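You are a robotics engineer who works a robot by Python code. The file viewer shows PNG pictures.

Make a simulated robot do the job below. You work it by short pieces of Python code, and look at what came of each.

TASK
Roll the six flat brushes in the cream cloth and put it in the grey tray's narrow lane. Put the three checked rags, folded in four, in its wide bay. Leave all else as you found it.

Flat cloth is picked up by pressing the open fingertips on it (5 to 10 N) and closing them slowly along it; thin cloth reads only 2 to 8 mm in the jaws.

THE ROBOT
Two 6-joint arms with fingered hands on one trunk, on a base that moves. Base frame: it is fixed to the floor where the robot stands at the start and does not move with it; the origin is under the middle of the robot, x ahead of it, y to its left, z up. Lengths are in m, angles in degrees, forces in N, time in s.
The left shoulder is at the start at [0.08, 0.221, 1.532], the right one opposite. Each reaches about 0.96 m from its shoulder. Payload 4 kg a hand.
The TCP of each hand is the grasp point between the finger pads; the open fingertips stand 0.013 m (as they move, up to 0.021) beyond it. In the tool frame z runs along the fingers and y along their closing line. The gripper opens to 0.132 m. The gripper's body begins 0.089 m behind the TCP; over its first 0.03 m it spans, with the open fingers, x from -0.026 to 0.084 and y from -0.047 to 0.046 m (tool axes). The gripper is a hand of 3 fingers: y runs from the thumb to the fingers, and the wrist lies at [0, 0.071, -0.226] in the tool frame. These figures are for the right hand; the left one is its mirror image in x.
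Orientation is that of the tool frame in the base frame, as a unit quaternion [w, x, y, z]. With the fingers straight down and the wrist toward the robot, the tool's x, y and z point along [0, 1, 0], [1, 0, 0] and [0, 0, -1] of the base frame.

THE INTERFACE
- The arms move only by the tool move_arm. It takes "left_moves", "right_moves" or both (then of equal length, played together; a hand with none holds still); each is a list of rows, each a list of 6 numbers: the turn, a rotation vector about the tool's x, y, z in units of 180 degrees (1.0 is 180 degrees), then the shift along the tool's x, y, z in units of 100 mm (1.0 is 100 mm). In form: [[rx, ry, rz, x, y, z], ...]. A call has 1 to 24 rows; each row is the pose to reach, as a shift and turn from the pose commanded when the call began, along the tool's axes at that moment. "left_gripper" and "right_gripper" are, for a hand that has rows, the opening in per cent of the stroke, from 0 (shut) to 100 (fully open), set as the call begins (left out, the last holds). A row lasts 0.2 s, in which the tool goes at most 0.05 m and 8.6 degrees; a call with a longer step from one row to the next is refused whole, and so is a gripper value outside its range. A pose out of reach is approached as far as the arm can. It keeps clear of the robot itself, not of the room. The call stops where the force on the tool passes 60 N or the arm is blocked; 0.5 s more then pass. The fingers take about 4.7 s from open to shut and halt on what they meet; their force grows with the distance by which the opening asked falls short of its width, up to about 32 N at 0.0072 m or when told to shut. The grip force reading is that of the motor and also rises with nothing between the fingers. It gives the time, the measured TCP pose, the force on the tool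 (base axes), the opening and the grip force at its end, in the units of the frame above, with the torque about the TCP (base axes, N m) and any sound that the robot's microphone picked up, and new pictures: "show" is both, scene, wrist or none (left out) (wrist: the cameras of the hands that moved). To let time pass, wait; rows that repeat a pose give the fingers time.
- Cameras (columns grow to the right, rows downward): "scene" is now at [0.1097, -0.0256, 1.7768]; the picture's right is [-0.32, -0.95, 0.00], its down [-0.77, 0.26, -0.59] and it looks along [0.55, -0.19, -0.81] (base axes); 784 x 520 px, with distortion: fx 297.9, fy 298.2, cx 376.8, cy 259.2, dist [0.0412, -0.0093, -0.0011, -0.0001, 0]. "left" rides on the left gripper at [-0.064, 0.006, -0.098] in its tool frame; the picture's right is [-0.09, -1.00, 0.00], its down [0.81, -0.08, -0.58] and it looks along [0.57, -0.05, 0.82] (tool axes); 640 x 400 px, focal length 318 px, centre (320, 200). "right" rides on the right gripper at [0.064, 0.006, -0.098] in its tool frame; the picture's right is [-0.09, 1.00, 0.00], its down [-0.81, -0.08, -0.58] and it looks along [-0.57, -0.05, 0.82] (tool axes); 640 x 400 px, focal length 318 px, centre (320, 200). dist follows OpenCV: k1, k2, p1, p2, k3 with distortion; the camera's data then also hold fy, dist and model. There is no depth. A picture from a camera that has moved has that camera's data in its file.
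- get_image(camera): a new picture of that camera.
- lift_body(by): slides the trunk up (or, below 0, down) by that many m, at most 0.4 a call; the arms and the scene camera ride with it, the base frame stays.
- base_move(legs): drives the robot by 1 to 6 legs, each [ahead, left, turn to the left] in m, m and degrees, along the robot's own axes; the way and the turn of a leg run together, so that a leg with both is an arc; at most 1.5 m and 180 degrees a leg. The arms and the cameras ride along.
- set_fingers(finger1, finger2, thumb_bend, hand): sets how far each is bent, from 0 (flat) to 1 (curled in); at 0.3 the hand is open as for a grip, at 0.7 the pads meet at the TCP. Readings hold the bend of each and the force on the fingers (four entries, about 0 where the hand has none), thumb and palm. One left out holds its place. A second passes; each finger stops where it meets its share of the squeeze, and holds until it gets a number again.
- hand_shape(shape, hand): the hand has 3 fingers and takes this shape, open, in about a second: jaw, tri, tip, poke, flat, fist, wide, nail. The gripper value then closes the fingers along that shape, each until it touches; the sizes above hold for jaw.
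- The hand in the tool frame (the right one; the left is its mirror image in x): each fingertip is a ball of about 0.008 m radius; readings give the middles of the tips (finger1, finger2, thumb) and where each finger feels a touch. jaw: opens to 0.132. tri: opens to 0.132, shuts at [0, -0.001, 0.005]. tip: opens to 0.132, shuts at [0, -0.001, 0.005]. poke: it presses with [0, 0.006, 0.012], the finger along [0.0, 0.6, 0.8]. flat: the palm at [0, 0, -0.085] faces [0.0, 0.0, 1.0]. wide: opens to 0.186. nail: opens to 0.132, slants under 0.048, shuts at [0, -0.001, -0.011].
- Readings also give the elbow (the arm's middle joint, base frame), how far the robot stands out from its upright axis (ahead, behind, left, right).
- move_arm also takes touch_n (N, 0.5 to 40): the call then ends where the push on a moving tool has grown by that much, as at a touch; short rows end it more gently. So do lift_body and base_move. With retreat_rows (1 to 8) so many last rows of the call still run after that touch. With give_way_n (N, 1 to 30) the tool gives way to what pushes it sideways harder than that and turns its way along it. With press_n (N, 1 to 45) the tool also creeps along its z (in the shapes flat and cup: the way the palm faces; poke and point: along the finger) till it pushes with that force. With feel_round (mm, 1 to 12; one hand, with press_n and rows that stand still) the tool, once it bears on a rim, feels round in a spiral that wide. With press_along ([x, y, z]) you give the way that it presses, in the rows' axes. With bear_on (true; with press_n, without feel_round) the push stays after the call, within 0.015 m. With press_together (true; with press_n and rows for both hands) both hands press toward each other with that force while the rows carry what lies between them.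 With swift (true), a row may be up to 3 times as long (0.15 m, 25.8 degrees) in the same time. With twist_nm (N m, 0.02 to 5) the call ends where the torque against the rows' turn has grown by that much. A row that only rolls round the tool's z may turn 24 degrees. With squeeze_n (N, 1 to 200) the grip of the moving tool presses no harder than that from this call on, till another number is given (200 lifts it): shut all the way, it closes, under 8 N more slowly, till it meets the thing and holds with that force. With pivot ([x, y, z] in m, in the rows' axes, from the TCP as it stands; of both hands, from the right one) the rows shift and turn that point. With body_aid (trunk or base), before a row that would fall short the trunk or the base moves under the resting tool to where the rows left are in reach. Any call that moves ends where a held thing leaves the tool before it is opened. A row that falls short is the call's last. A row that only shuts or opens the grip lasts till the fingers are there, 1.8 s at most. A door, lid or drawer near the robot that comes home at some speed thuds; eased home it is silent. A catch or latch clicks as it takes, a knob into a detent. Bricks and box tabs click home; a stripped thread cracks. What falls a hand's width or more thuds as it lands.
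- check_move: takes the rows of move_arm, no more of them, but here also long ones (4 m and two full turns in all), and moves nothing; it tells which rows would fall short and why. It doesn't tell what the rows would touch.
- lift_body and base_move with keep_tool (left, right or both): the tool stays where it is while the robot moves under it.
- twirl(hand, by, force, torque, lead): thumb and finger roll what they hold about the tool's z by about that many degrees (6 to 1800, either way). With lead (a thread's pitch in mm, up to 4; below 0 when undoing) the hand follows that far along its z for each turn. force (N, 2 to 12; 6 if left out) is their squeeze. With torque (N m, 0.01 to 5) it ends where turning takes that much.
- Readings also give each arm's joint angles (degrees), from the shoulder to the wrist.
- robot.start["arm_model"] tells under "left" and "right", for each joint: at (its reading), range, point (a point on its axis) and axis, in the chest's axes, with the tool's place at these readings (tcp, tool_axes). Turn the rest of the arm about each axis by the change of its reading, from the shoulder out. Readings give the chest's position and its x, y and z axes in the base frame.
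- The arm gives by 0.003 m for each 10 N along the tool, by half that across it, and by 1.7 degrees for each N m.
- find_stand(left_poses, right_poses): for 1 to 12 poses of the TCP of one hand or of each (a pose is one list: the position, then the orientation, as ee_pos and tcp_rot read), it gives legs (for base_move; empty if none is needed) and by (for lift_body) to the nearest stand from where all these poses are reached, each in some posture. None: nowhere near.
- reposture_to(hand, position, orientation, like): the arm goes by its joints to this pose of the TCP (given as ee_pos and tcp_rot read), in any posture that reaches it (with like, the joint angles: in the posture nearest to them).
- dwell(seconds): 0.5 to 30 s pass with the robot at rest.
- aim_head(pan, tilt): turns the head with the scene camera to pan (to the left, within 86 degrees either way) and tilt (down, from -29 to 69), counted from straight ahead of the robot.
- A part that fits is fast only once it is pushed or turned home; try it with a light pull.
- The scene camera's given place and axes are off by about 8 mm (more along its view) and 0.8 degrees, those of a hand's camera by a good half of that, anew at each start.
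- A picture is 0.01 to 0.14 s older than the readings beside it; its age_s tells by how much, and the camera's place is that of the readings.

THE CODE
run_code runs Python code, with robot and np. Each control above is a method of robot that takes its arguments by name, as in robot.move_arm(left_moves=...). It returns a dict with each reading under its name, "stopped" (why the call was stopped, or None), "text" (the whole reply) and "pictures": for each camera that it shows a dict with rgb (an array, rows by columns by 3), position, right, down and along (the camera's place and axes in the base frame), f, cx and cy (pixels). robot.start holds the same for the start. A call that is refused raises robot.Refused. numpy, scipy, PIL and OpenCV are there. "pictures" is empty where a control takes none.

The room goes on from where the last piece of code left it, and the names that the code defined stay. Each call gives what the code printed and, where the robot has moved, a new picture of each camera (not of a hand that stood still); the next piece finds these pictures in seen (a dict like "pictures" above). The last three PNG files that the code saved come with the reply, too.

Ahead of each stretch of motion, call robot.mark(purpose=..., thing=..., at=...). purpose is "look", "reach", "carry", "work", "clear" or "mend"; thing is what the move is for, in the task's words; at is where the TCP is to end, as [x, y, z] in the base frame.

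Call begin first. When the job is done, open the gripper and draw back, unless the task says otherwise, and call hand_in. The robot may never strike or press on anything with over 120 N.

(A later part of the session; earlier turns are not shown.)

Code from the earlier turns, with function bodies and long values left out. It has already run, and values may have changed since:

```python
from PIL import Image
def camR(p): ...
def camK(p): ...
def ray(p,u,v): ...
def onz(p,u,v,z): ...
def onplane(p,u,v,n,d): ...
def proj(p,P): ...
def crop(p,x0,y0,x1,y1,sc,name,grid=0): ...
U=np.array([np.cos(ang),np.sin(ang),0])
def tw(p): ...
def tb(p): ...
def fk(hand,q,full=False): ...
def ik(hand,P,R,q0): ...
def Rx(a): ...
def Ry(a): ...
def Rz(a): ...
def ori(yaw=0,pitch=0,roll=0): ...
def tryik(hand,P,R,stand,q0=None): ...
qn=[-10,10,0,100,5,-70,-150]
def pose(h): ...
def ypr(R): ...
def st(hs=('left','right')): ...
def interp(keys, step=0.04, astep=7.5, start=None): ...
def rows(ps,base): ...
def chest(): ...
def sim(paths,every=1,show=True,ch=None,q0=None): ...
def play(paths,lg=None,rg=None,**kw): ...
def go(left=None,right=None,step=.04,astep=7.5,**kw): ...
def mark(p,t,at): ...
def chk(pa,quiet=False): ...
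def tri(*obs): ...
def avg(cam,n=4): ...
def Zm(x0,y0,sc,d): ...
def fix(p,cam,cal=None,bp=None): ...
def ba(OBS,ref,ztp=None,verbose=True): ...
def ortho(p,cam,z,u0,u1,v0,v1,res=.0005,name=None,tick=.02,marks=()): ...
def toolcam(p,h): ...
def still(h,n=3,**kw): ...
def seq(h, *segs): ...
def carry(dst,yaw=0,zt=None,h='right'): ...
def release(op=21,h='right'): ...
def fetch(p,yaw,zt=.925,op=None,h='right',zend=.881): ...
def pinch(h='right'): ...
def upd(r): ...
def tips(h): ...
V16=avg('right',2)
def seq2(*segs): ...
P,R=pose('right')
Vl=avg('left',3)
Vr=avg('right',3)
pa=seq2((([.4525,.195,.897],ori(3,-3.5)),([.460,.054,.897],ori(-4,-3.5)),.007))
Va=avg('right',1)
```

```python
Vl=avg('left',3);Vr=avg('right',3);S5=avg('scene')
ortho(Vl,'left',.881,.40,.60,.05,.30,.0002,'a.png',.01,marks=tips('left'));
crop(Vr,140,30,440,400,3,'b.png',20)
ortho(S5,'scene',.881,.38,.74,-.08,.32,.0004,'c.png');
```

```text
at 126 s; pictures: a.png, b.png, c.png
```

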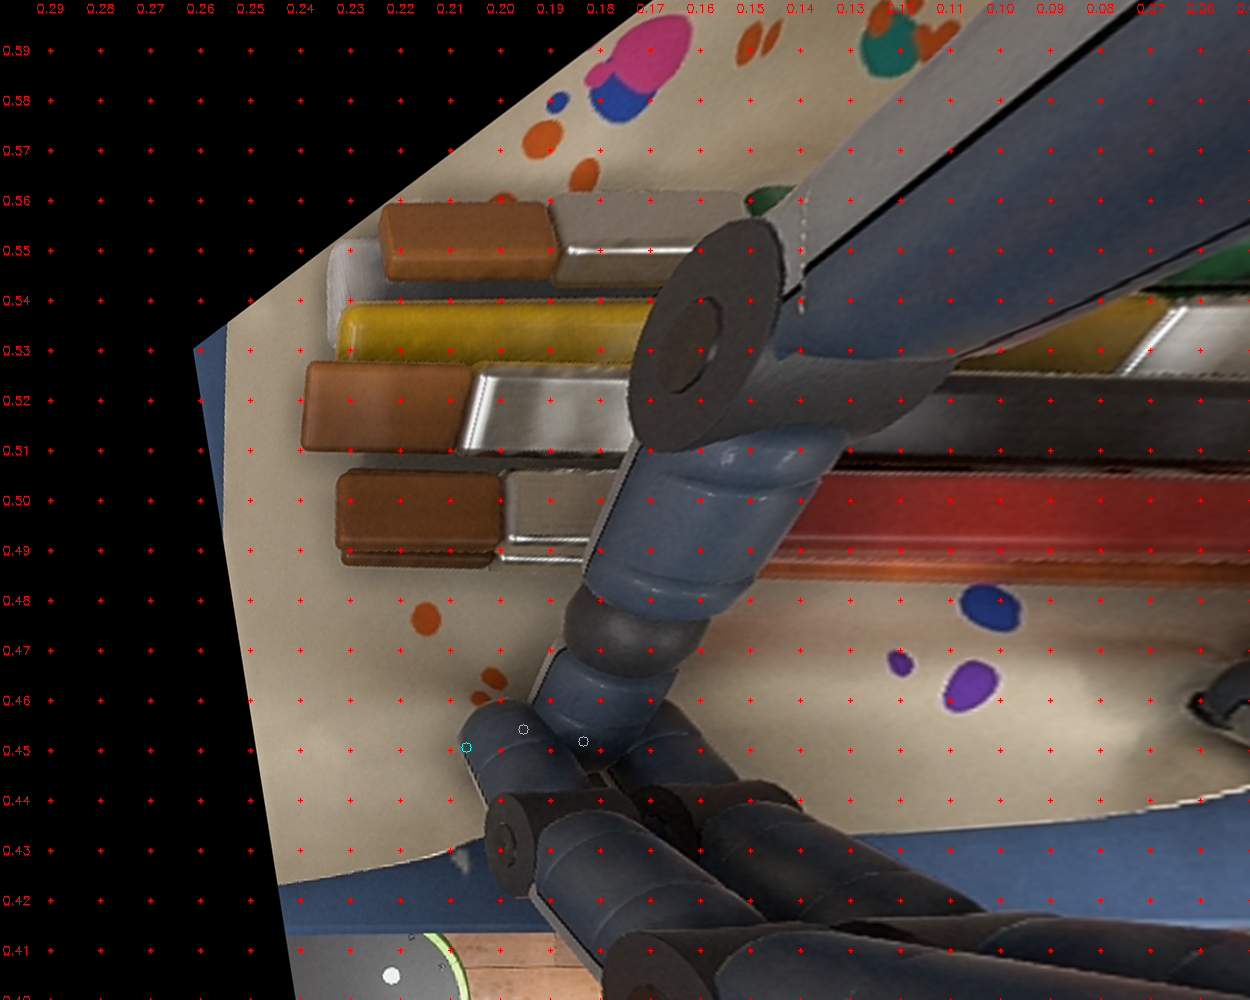

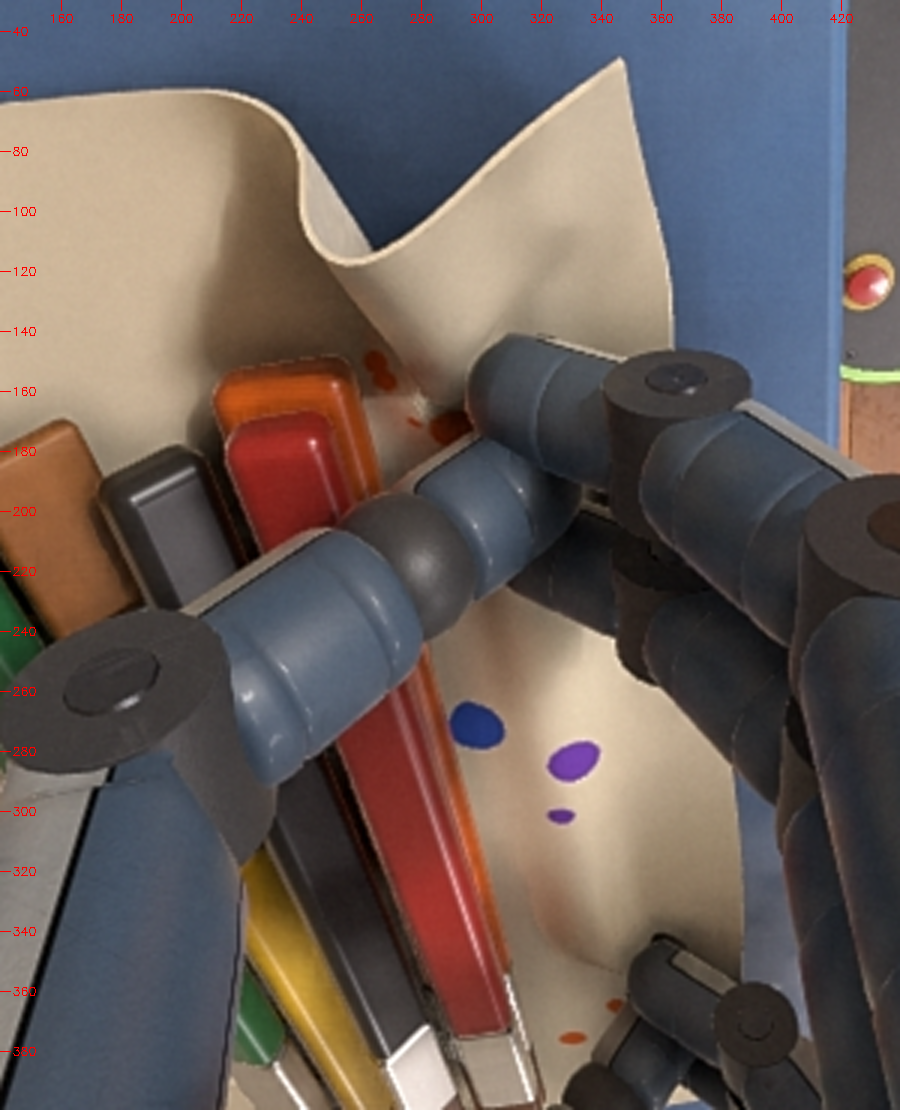

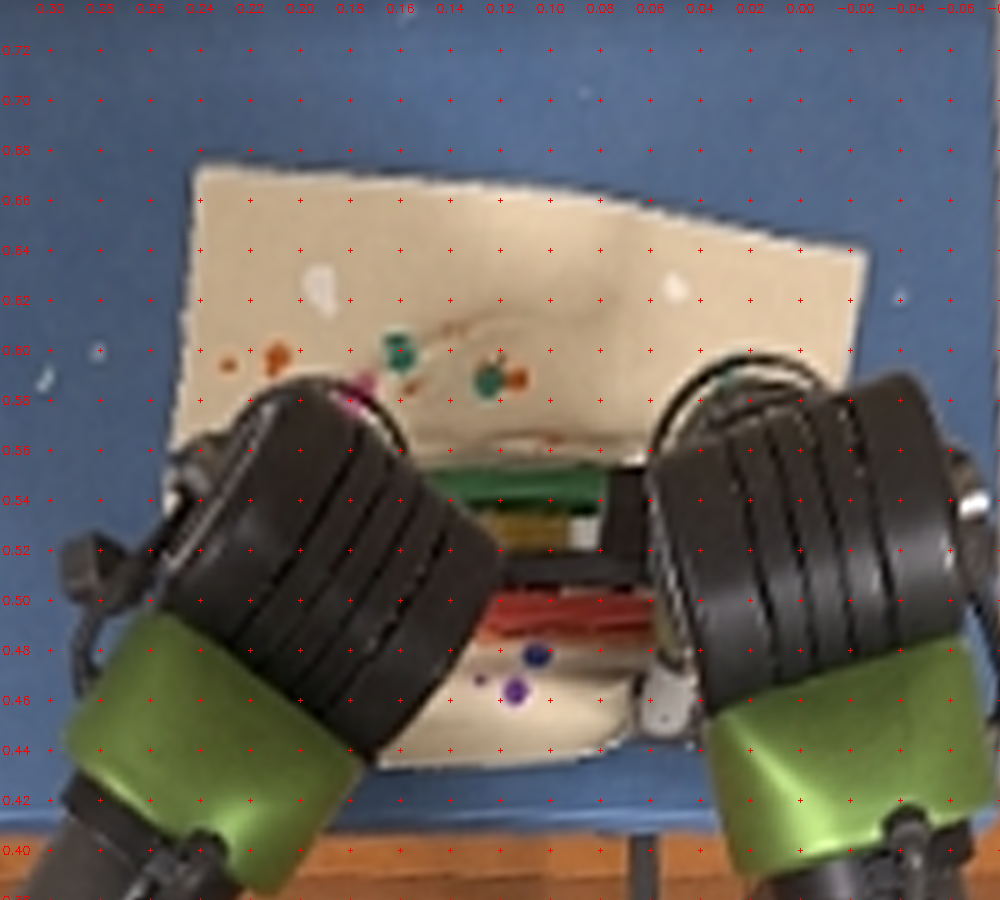

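```python
mark('mend','cream cloth',[.46,.054,.905])
pa=seq2((([.4515,.195,.905],ori(3,-3)),([.459,.054,.905],ori(-4,-3)),.006),(([.458,.195,.910],ori(2,22)),([.458,.054,.910],ori(-2,22)),.02))
if chk(pa): play(pa)
st(); print(tips('left'),tips('right'))
Vl=avg('left',3);Vr=avg('right',3)
ortho(Vl,'left',.881,.40,.60,.05,.30,.0002,'a.png',.01,marks=tips('left'));
ortho(Vr,'right',.881,.40,.60,-.04,.21,.0002,'b.png',.01,marks=tips('right'));
```

```text
every row is in reach
left fingertips at the last pose, as now bent (base frame): [[0.503, 0.04, 0.902], [0.496, 0.017, 0.902], [0.501, 0.028, 0.905]]
right fingertips at the last pose, as now bent (base frame): [[0.446, -0.115, 0.902], [0.454, -0.093, 0.902], [0.452, -0.105, 0.905]]
t 127.7 stopped None
left [0.4585 0.1948 0.907 ] ypr [ 2.1 22.   0. ] F [ 0.1  0.6 -0.3] open 0.0 grip 3.0 [0.0, 0.0, 0.1, 0.0, 0.0, 0.1] q [-48.1, -13.6, 0.0, 115.2, -49.4, -62.1, -121.7]
right [0.4576 0.0538 0.9076] ypr [-2.  21.9  0.4] F [-4.  -0.7  0. ] open 0.0 grip 2.9 [0.0, 0.0, 0.0, 0.1, 0.0, 0.0] q [-24.4, -26.2, 0.0, 124.5, -33.5, -44.2, -140.4]
[[0.4566 0.2064 0.9009]
 [0.4565 0.1825 0.9019]
 [0.4628 0.1957 0.9055]] [[0.455  0.0419 0.9012]
 [0.4571 0.0658 0.9024]
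 [0.4632 0.0542 0.9052]]
at 128 s; pictures: scene, right, left, a.png, b.png
```

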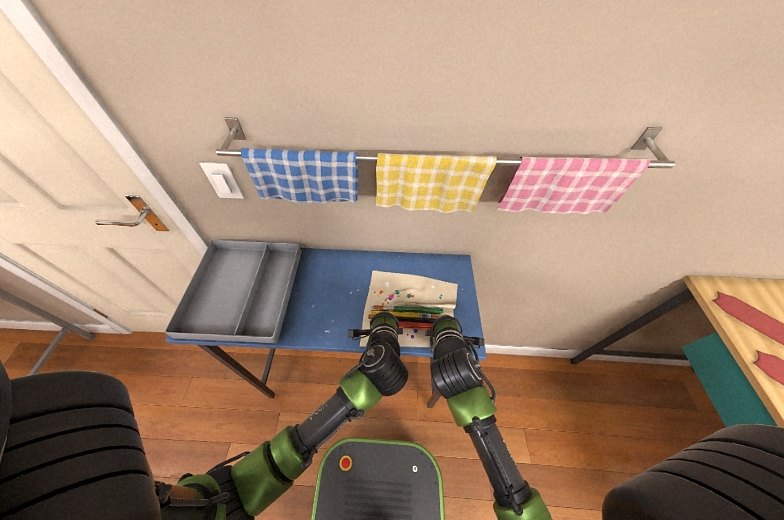

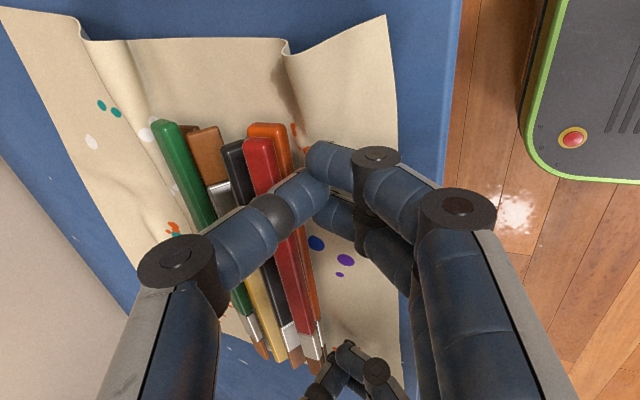

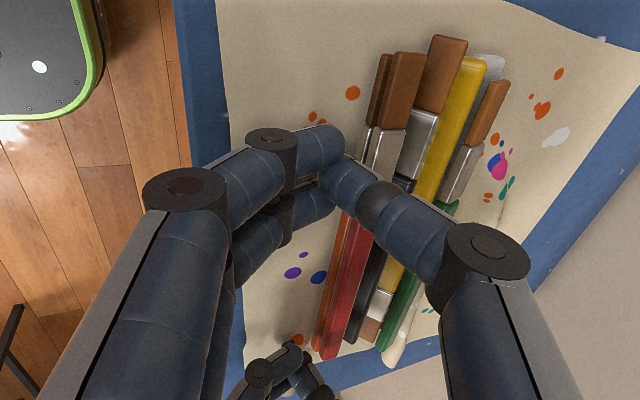

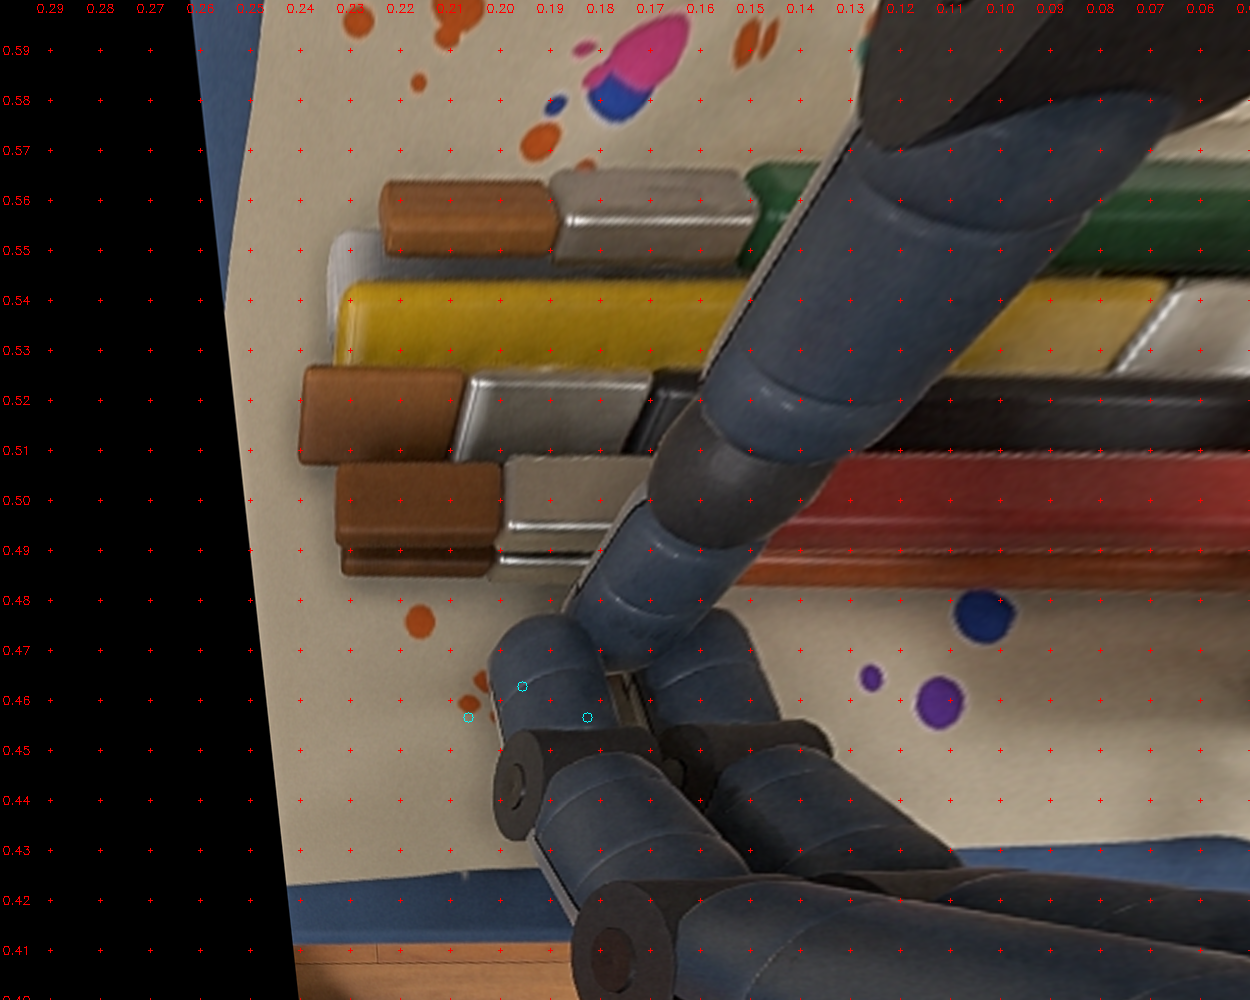

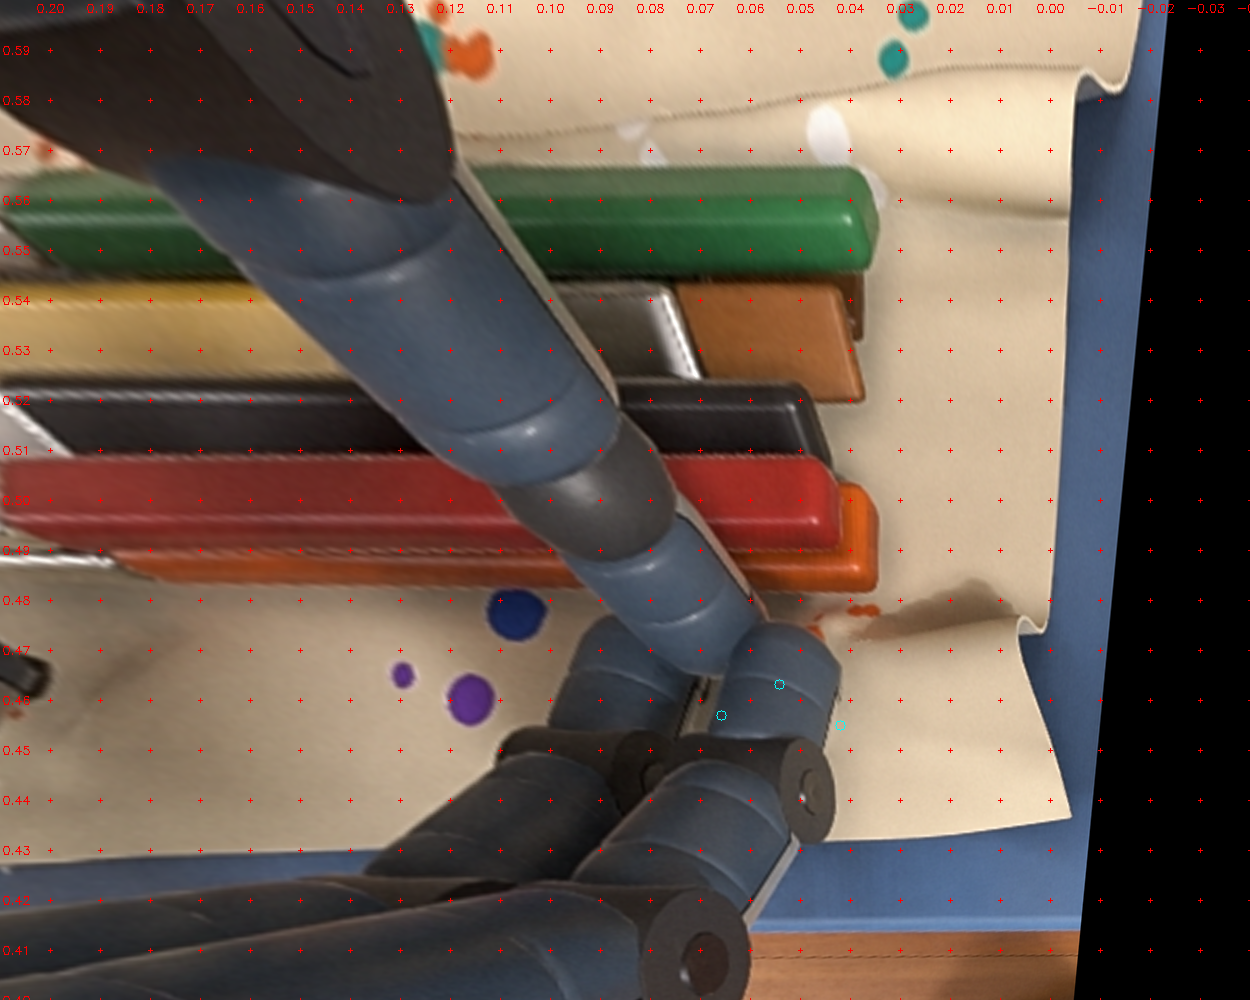

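```python
def down(h): return [float(x) for x in pose(h)[1].T@np.array([0,0,-1.])]
mark('work','cream cloth',[.421,.054,.894])
pa=seq2((([.461,.195,.897],ori(2,22)),([.461,.054,.897],ori(-2,22)),.006))
play(pa)
still(['left','right'],4,press_n=5,press_along=down('right')); st(); print(tips('left'),tips('right'))
zl=pose('left')[0][2]; zr=pose('right')[0][2]
pa=seq2((([.422,.195,zl],ori(2,22)),([.422,.054,zr],ori(-2,22)),.0065))
if chk(pa): play(pa,press_n=5,press_along=down('right'))
st(); print(tips('left'),tips('right'))
Vl=avg('left',3);Vr=avg('right',3)
ortho(Vl,'left',.881,.36,.56,.05,.30,.0002,'a.png',.01,marks=tips('left'));
ortho(Vr,'right',.881,.36,.56,-.04,.21,.0002,'b.png',.01,marks=tips('right'));
```

```text
t 130.3 stopped None
left [0.46   0.1949 0.8918] ypr [ 2.1 22.2  0. ] F [-0.2  0.   4.8] open 0.0 grip 19.6 [0.0, 0.0, 0.1, 0.0, 0.0, 0.0] q [-47.8, -13.6, 0.0, 112.5, -50.6, -60.2, -119.5]
right [0.461  0.0541 0.8925] ypr [-2.  22.1 -0. ] F [-3.9 -1.1  5. ] open 0.0 grip 20.3 [0.0, 0.0, 0.0, 0.1, 0.0, 0.1] q [-24.5, -25.6, 0.0, 121.5, -35.4, -42.2, -138.4]
[[0.4619 0.2067 0.8881]
 [0.4624 0.1832 0.8888]
 [0.4627 0.1946 0.8909]] [[0.462  0.0423 0.8887]
 [0.4642 0.066  0.8884]
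 [0.4626 0.0543 0.8904]]
every row is in reach
left fingertips at the last pose, as now bent (base frame): [[0.471, 0.052, 0.886], [0.463, 0.029, 0.887], [0.467, 0.041, 0.889]]
right fingertips at the last pose, as now bent (base frame): [[0.413, -0.103, 0.886], [0.422, -0.081, 0.885], [0.418, -0.093, 0.887]]
t 132.1 stopped None
left [0.4232 0.1946 0.8916] ypr [ 1.5 22.  -0.1] F [ 2.3 -0.4  5.3] open 0.0 grip 20.3 [0.0, 0.1, 0.1, 0.1, 0.0, 0.1] q [-53.5, -17.4, 0.0, 115.6, -53.1, -63.8, -115.5]
right [0.4229 0.0538 0.8921] ypr [-2.1 22.  -0.1] F [-2.2 -0.5  5.7] open 0.0 grip 20.0 [0.1, 0.0, 0.0, 0.1, 0.1, 0.1] q [-29.5, -31.2, 0.0, 124.7, -41.7, -43.4, -130.5]
[[0.4266 0.2063 0.8886]
 [0.4254 0.183  0.8885]
 [0.4258 0.1943 0.8907]] [[0.4252 0.0414 0.8886]
 [0.425  0.0647 0.8884]
 [0.4253 0.0533 0.8902]]
at 132 s; pictures: scene, right, left, a.png, b.png
```

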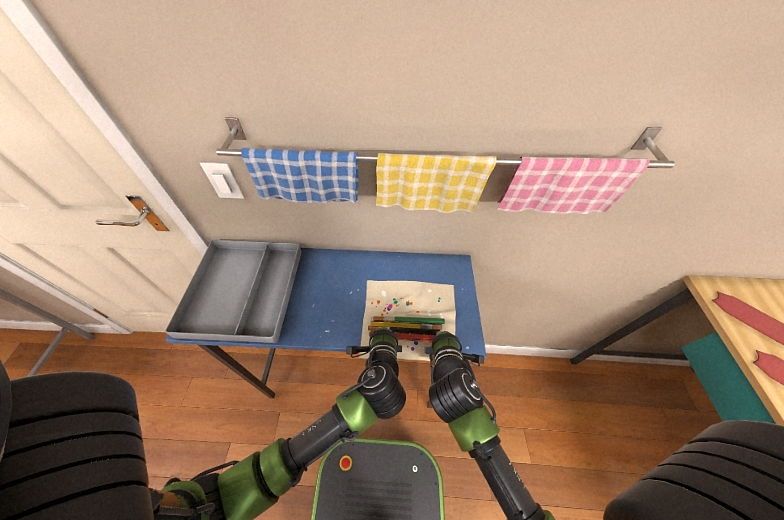

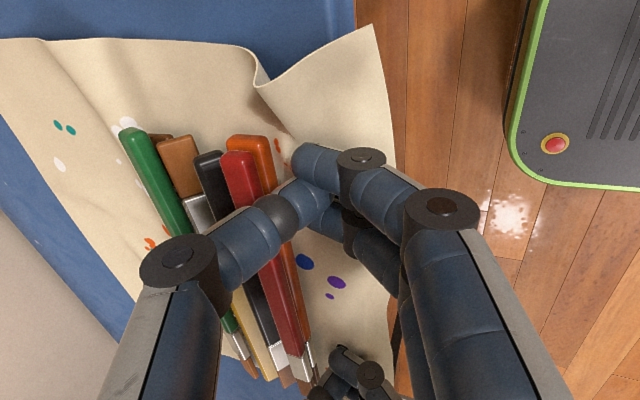

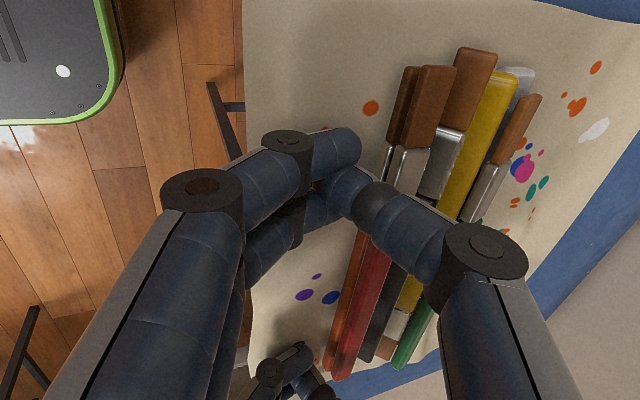

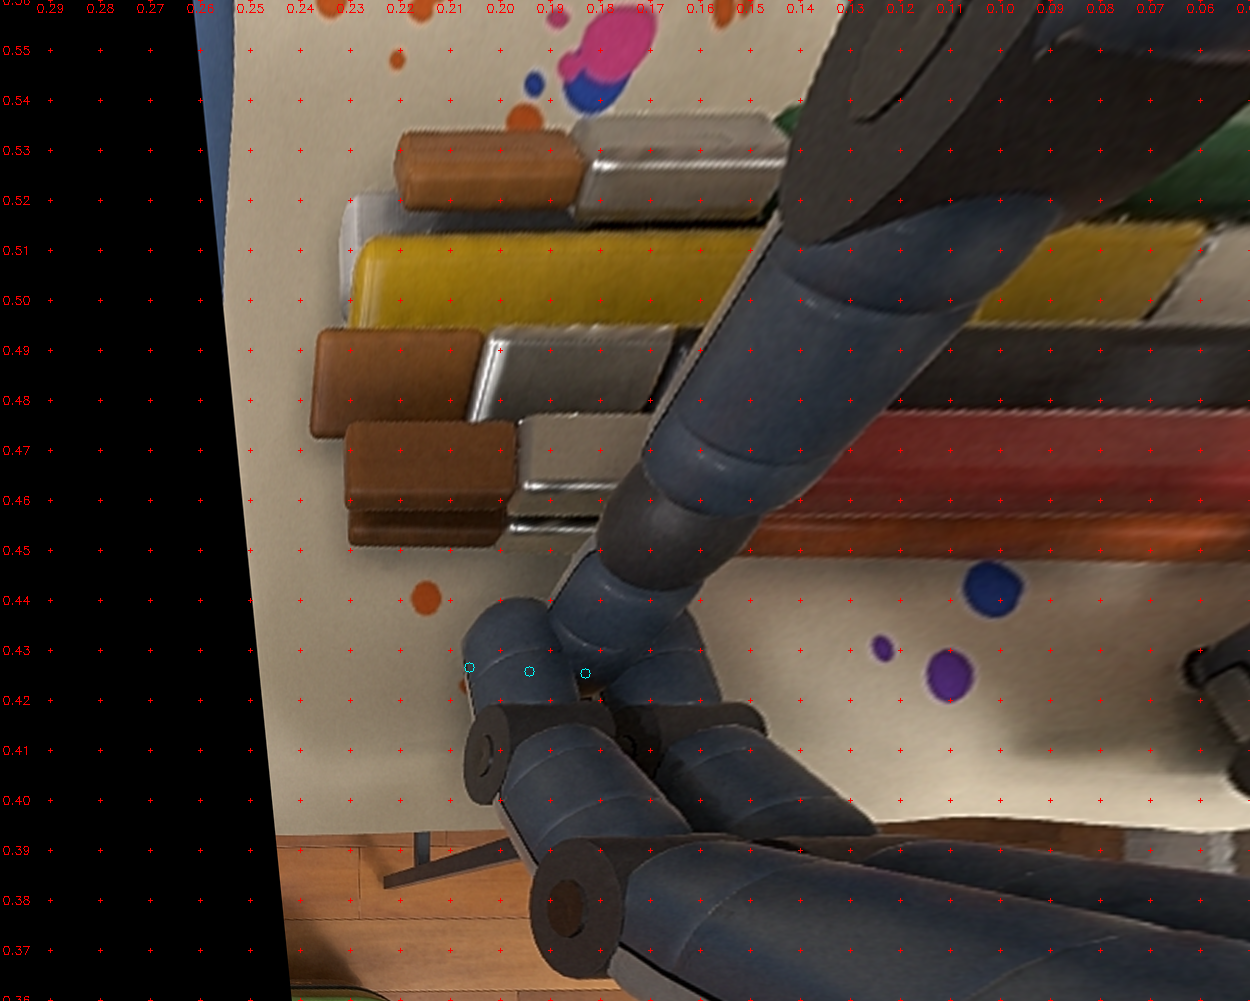

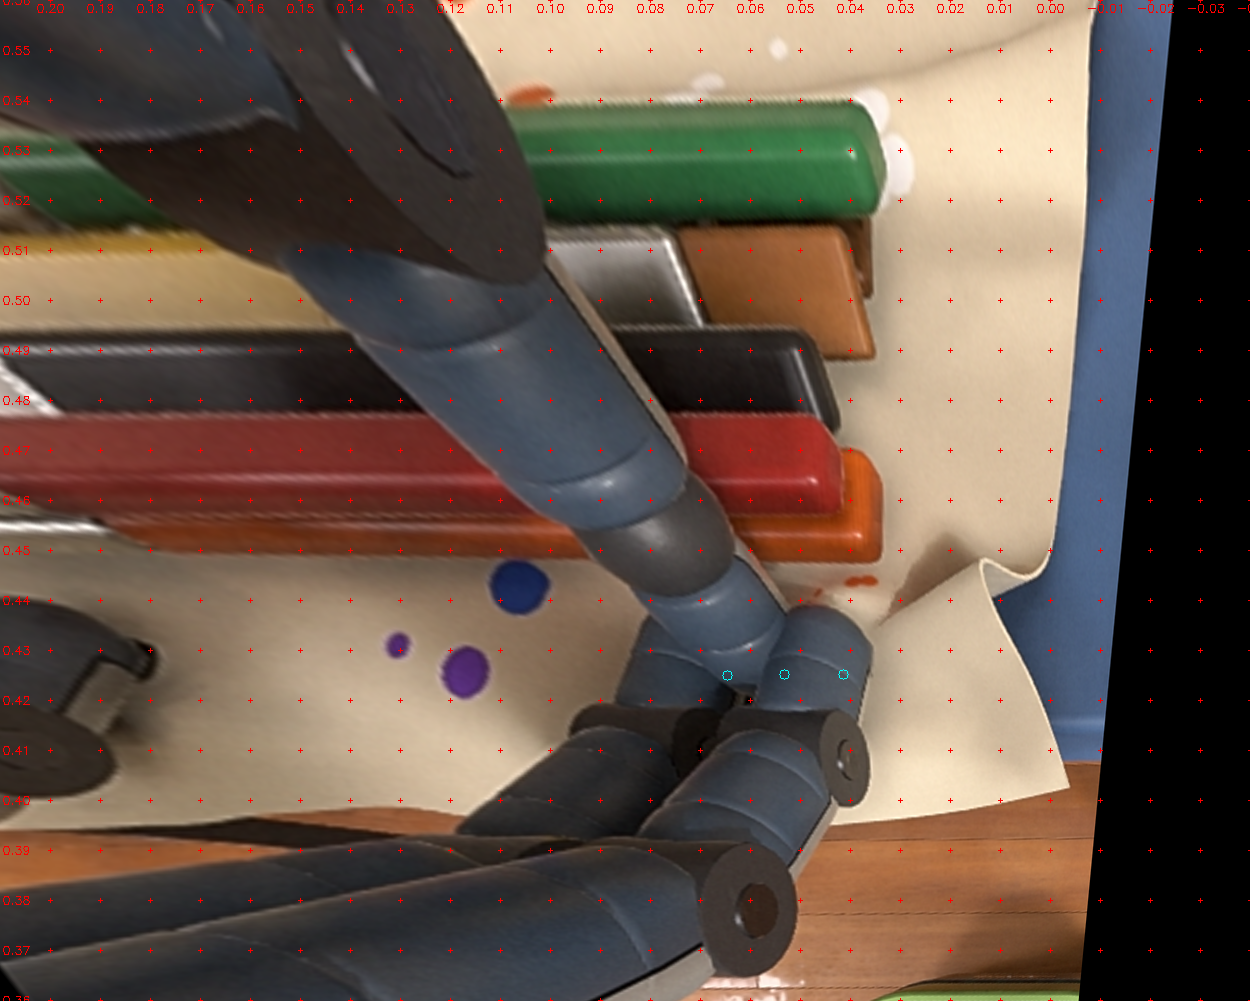

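```python
mark('reach','cream cloth',[.385,.054,.87])
pa=seq2((([.423,.195,.903],ori(2,22)),([.423,.054,.903],ori(-2,22)),.006),(([.412,.195,.912],ori(2,25)),([.412,.054,.912],ori(-2,25)),.02))
if chk(pa,True): play(pa)
upd(robot.set_fingers(finger1=.65,finger2=.65,thumb_bend=0.05,hand='left'))
upd(robot.set_fingers(finger1=.65,finger2=.65,thumb_bend=0.05,hand='right'))
pa=seq2((([.386,.195,.905],ori(2,25)),([.386,.054,.905],ori(-2,25)),.009),(([.382,.195,.885],ori(2,25)),([.382,.054,.885],ori(-2,25)),.007))
if chk(pa): play(pa)
st(); print(tips('left'),tips('right'))
```

```text
every row is in reach
left fingertips at the last pose, as now bent (base frame): [[0.418, 0.07, 0.873], [0.41, 0.047, 0.873], [0.508, 0.03, 0.937]]
right fingertips at the last pose, as now bent (base frame): [[0.362, -0.084, 0.874], [0.371, -0.062, 0.875], [0.448, -0.106, 0.921]]
t 139.7 stopped None
left [0.3823 0.1953 0.8847] ypr [ 1.9 25.1 -0.4] F [0.5 0.3 0. ] open 0.1027 grip 0.1 [0.0, 0.0, 0.1, 0.1, 0.0, 0.0] q [-63.1, -21.7, 0.0, 116.3, -61.1, -68.9, -104.4]
right [0.3826 0.0545 0.8859] ypr [-2.1 25.  -0.3] F [-4.6 -0.7  0.3] open 0.1024 grip 0.0 [0.1, 0.1, 0.0, 0.1, 0.1, 0.1] q [-39.9, -37.5, 0.0, 125.4, -56.6, -46.3, -112.4]
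[[0.3699 0.2068 0.8732]
 [0.3697 0.183  0.8734]
 [0.4677 0.1991 0.938 ]] [[0.3697 0.0436 0.8743]
 [0.3706 0.0668 0.8747]
 [0.4675 0.051  0.9382]]
at 140 s; pictures: scene, right, left
```

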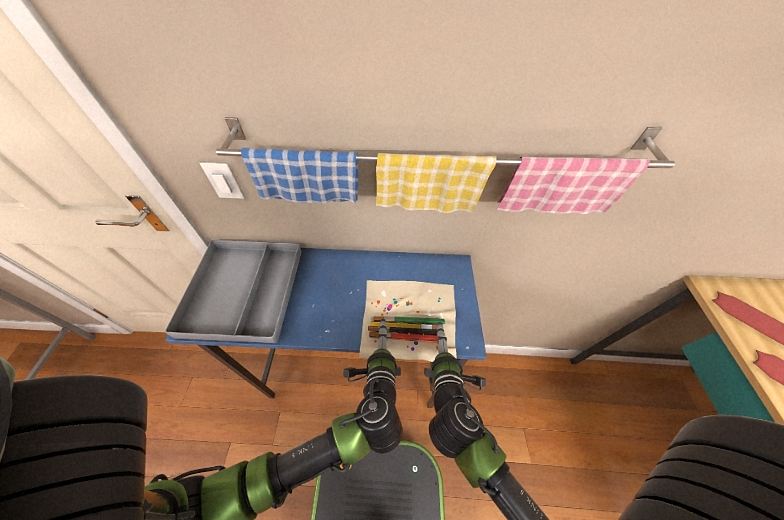

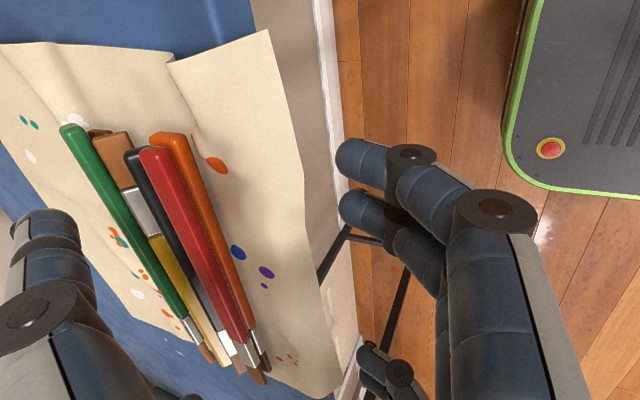

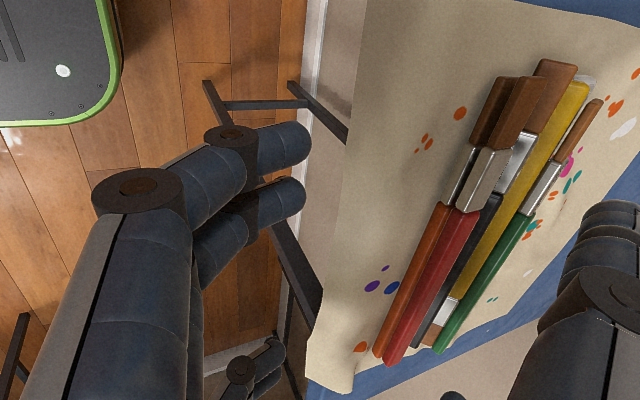

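```python
Vl=fix(avg('left',2),'left');Vr=fix(avg('right',2),'right');Sx=fix(avg('scene',2),'scene')
print('NR corner',tri((Vr,269,29),(Vl,350,393)))
ortho(Sx,None,.875,.36,.68,-.06,.30,.0004,'c.png');
for u in (.395,.40):
    print(u,'L',tw(onplane(Vl,345,170,U,u)),tw(onplane(Vl,330,250,U,u)),'R',tw(onplane(Vr,298,165,U,u)),tw(onplane(Vr,305,240,U,u)))
crop(Vr,150,0,450,400,3,'a.png',20)
```

```text
NR corner (array([ 0.4126, -0.0013,  0.8851]), [54.6, 24.1])
0.395 L [0.395  0.1886 0.8742] [0.395  0.1432 0.8759] R [0.395  0.0462 0.8768] [0.395  0.083  0.8824]
0.4 L [0.4    0.1837 0.8668] [0.4    0.1348 0.8687] R [0.4    0.0511 0.869 ] [0.4    0.0908 0.8751]
at 140 s; pictures: c.png, a.png
```

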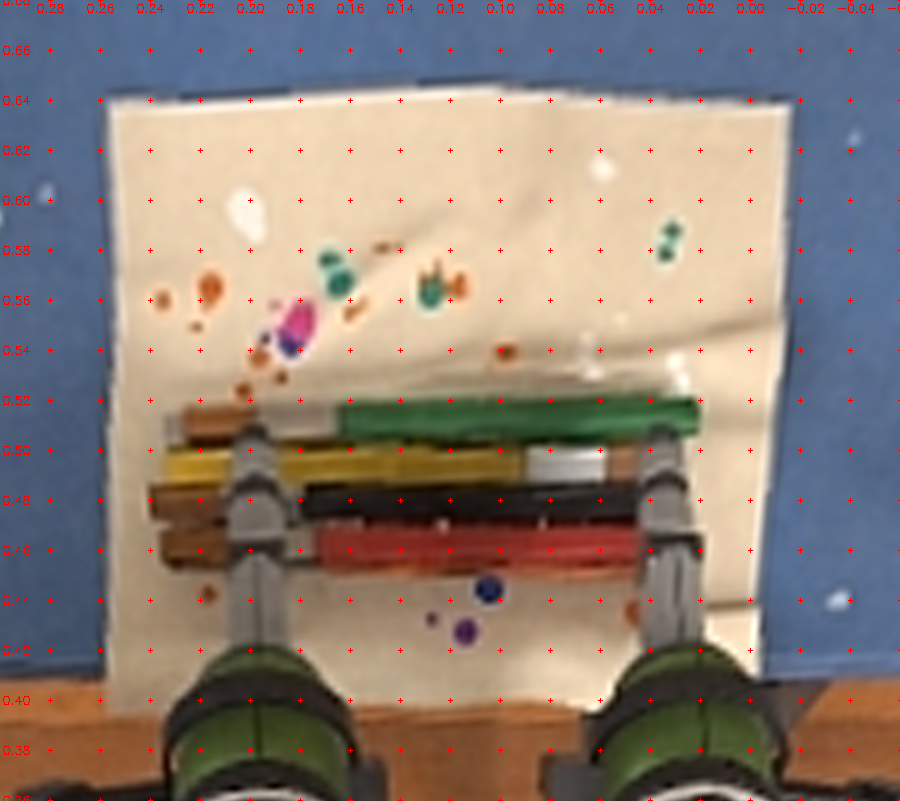

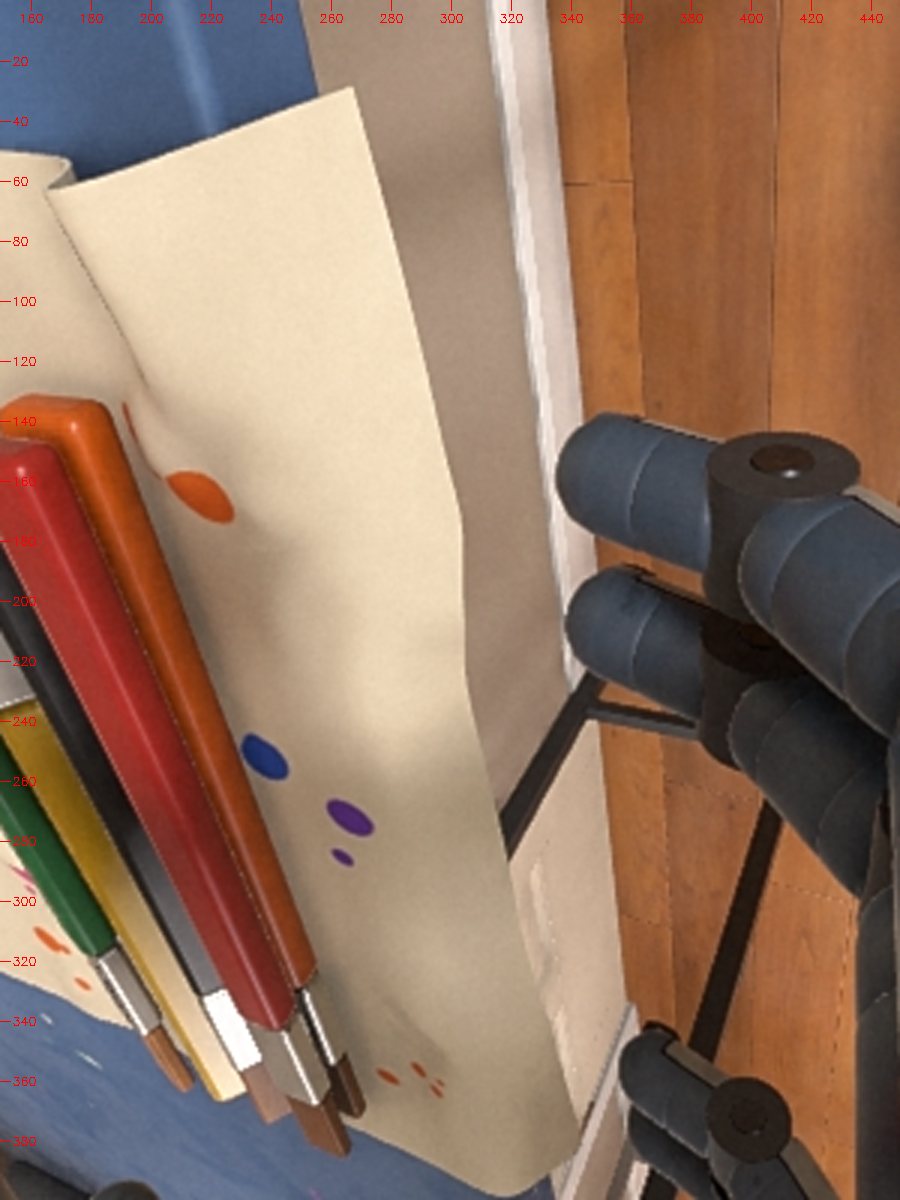

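```python
def tp(u,z,stp,p=25): 
    du,dz=.0125,.0114
    return (([u+du,.195,z+dz],ori(2,p)),([u+du,.054,z+dz],ori(-2,p)),stp)
mark('work','cream cloth',[.49,.054,.927])
pa=seq2(tp(.376,.859,.008),tp(.397,.858,.008),tp(.4025,.865,.009),tp(.4025,.879,.007),tp(.406,.888,.01),tp(.414,.8928,.01),tp(.426,.896,.007))
if chk(pa,True): play(pa)
st(); print(tips('left'),tips('right'))
```

```text
t 142.8 stopped None
left [0.4388 0.1951 0.9074] ypr [ 2.1 25.1  0.2] F [ 0.2 -0.2 -0.7] open 0.1027 grip 0.2 [0.1, 0.0, 0.1, 0.1, 0.0, 0.0] q [-52.7, -16.7, 0.0, 116.4, -55.5, -63.0, -115.6]
right [0.4381 0.0541 0.9069] ypr [-2.1 24.9  0.1] F [-4.7 -0.5  0. ] open 0.1024 grip 0.1 [0.0, 0.0, 0.1, 0.0, 0.1, 0.1] q [-28.5, -30.3, 0.0, 125.5, -42.7, -42.2, -130.7]
[[0.4263 0.2067 0.8961]
 [0.4261 0.1829 0.896 ]
 [0.5242 0.1986 0.9607]] [[0.4252 0.0433 0.8953]
 [0.4261 0.0665 0.8959]
 [0.5231 0.0501 0.9589]]
at 143 s; pictures: scene, right, left
```

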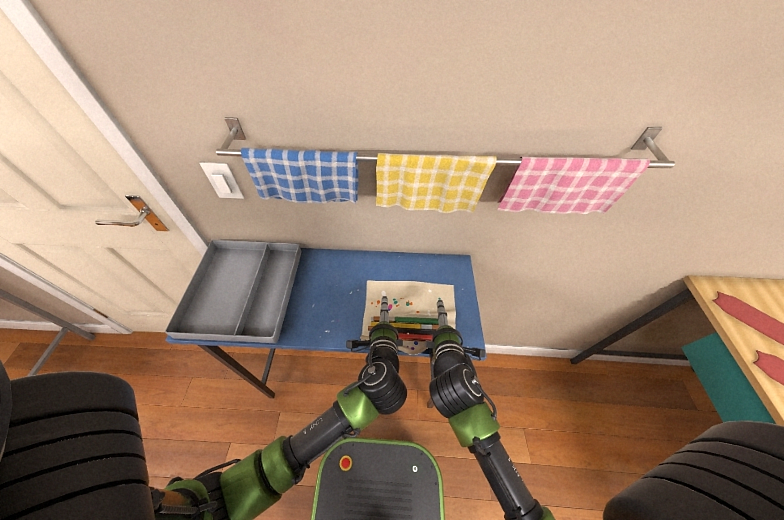

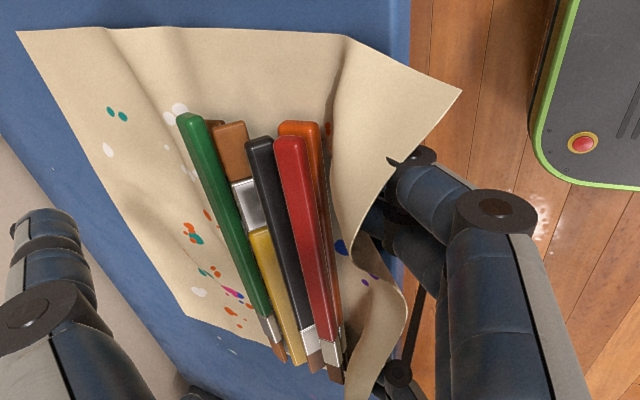

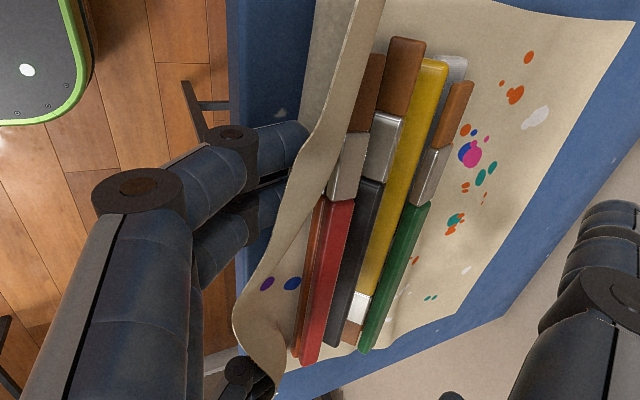

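```python
def tp(u,z,stp,vl=.195,vr=.054,p=25): 
    o=ori(0,p)@np.array([0,.0161,.005])
    return (([u-o[0],vl,z-o[2]],ori(2,p)),([u-o[0],vr,z-o[2]],ori(-2,p)),stp)
pa=seq2(tp(.436,.905,.007,.19),tp(.446,.914,.007,.185),tp(.478,.9165,.008,.175))
if chk(pa,True): play(pa)
st(); print(tips('left'),tips('right'))
```

```text
t 146.4 stopped None
left [0.4914 0.1752 0.9281] ypr [ 2.1 25.1  0.2] F [-0.5 -0.2 -0.8] open 0.1027 grip 0.1 [0.1, 0.1, 0.0, 0.0, 0.0, 0.0] q [-47.4, -8.8, 0.0, 113.0, -50.9, -61.5, -123.1]
right [0.4909 0.0537 0.9278] ypr [-1.7 24.8 -0. ] F [-4.7 -1.1  0.3] open 0.1024 grip 0.2 [0.1, 0.0, 0.0, 0.0, 0.0, 0.0] q [-22.3, -22.4, 0.0, 124.1, -31.9, -43.6, -144.5]
[[0.4789 0.1868 0.9168]
 [0.4787 0.1629 0.9167]
 [0.5768 0.1787 0.9814]] [[0.4781 0.0428 0.9162]
 [0.4788 0.066  0.9167]
 [0.576  0.0508 0.9798]]
at 146 s; pictures: scene, right, left
```

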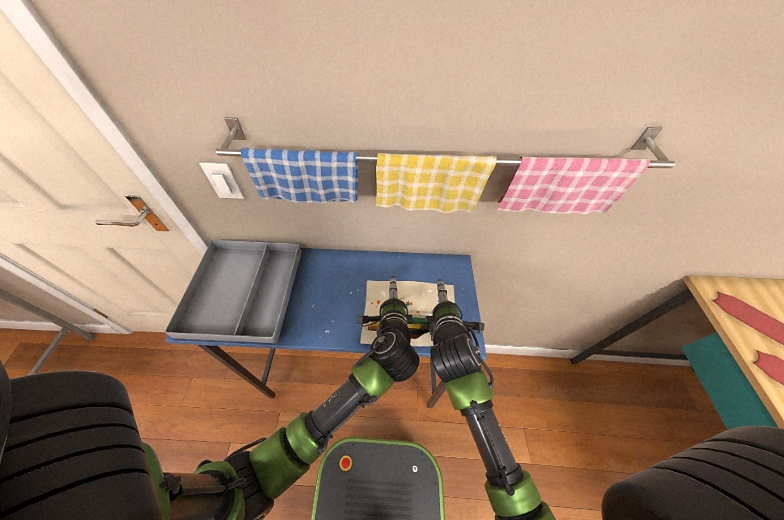

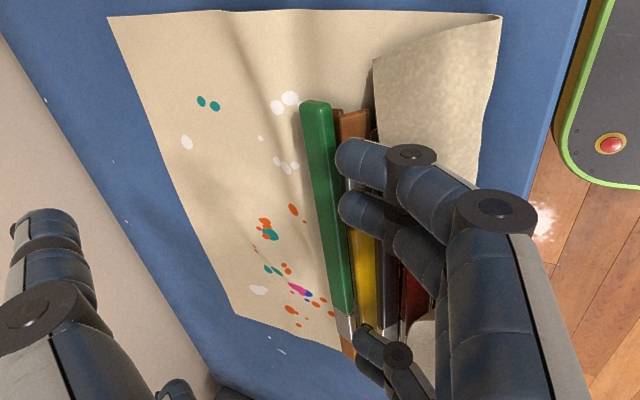

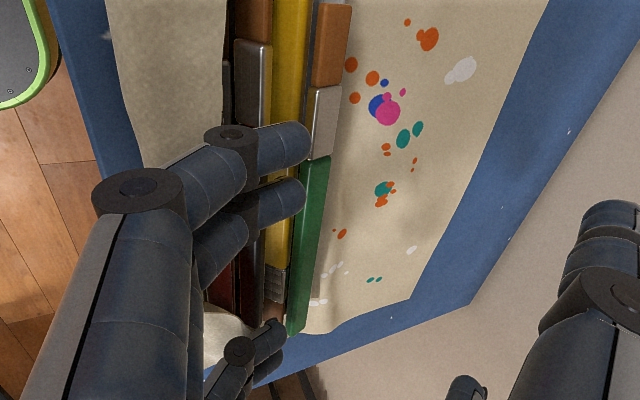

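```python
Vl=avg('left',3);Vr=avg('right',3);S6=avg('scene')
ortho(Vl,'left',.902,.38,.58,.02,.28,.0002,'a.png',.01,marks=tips('left'));
ortho(Vr,'right',.902,.38,.58,-.04,.22,.0002,'b.png',.01,marks=tips('right'));
ortho(S6,'scene',.89,.36,.68,-.06,.30,.0004,'c.png');
```

```text
at 146 s; pictures: a.png, b.png, c.png
```

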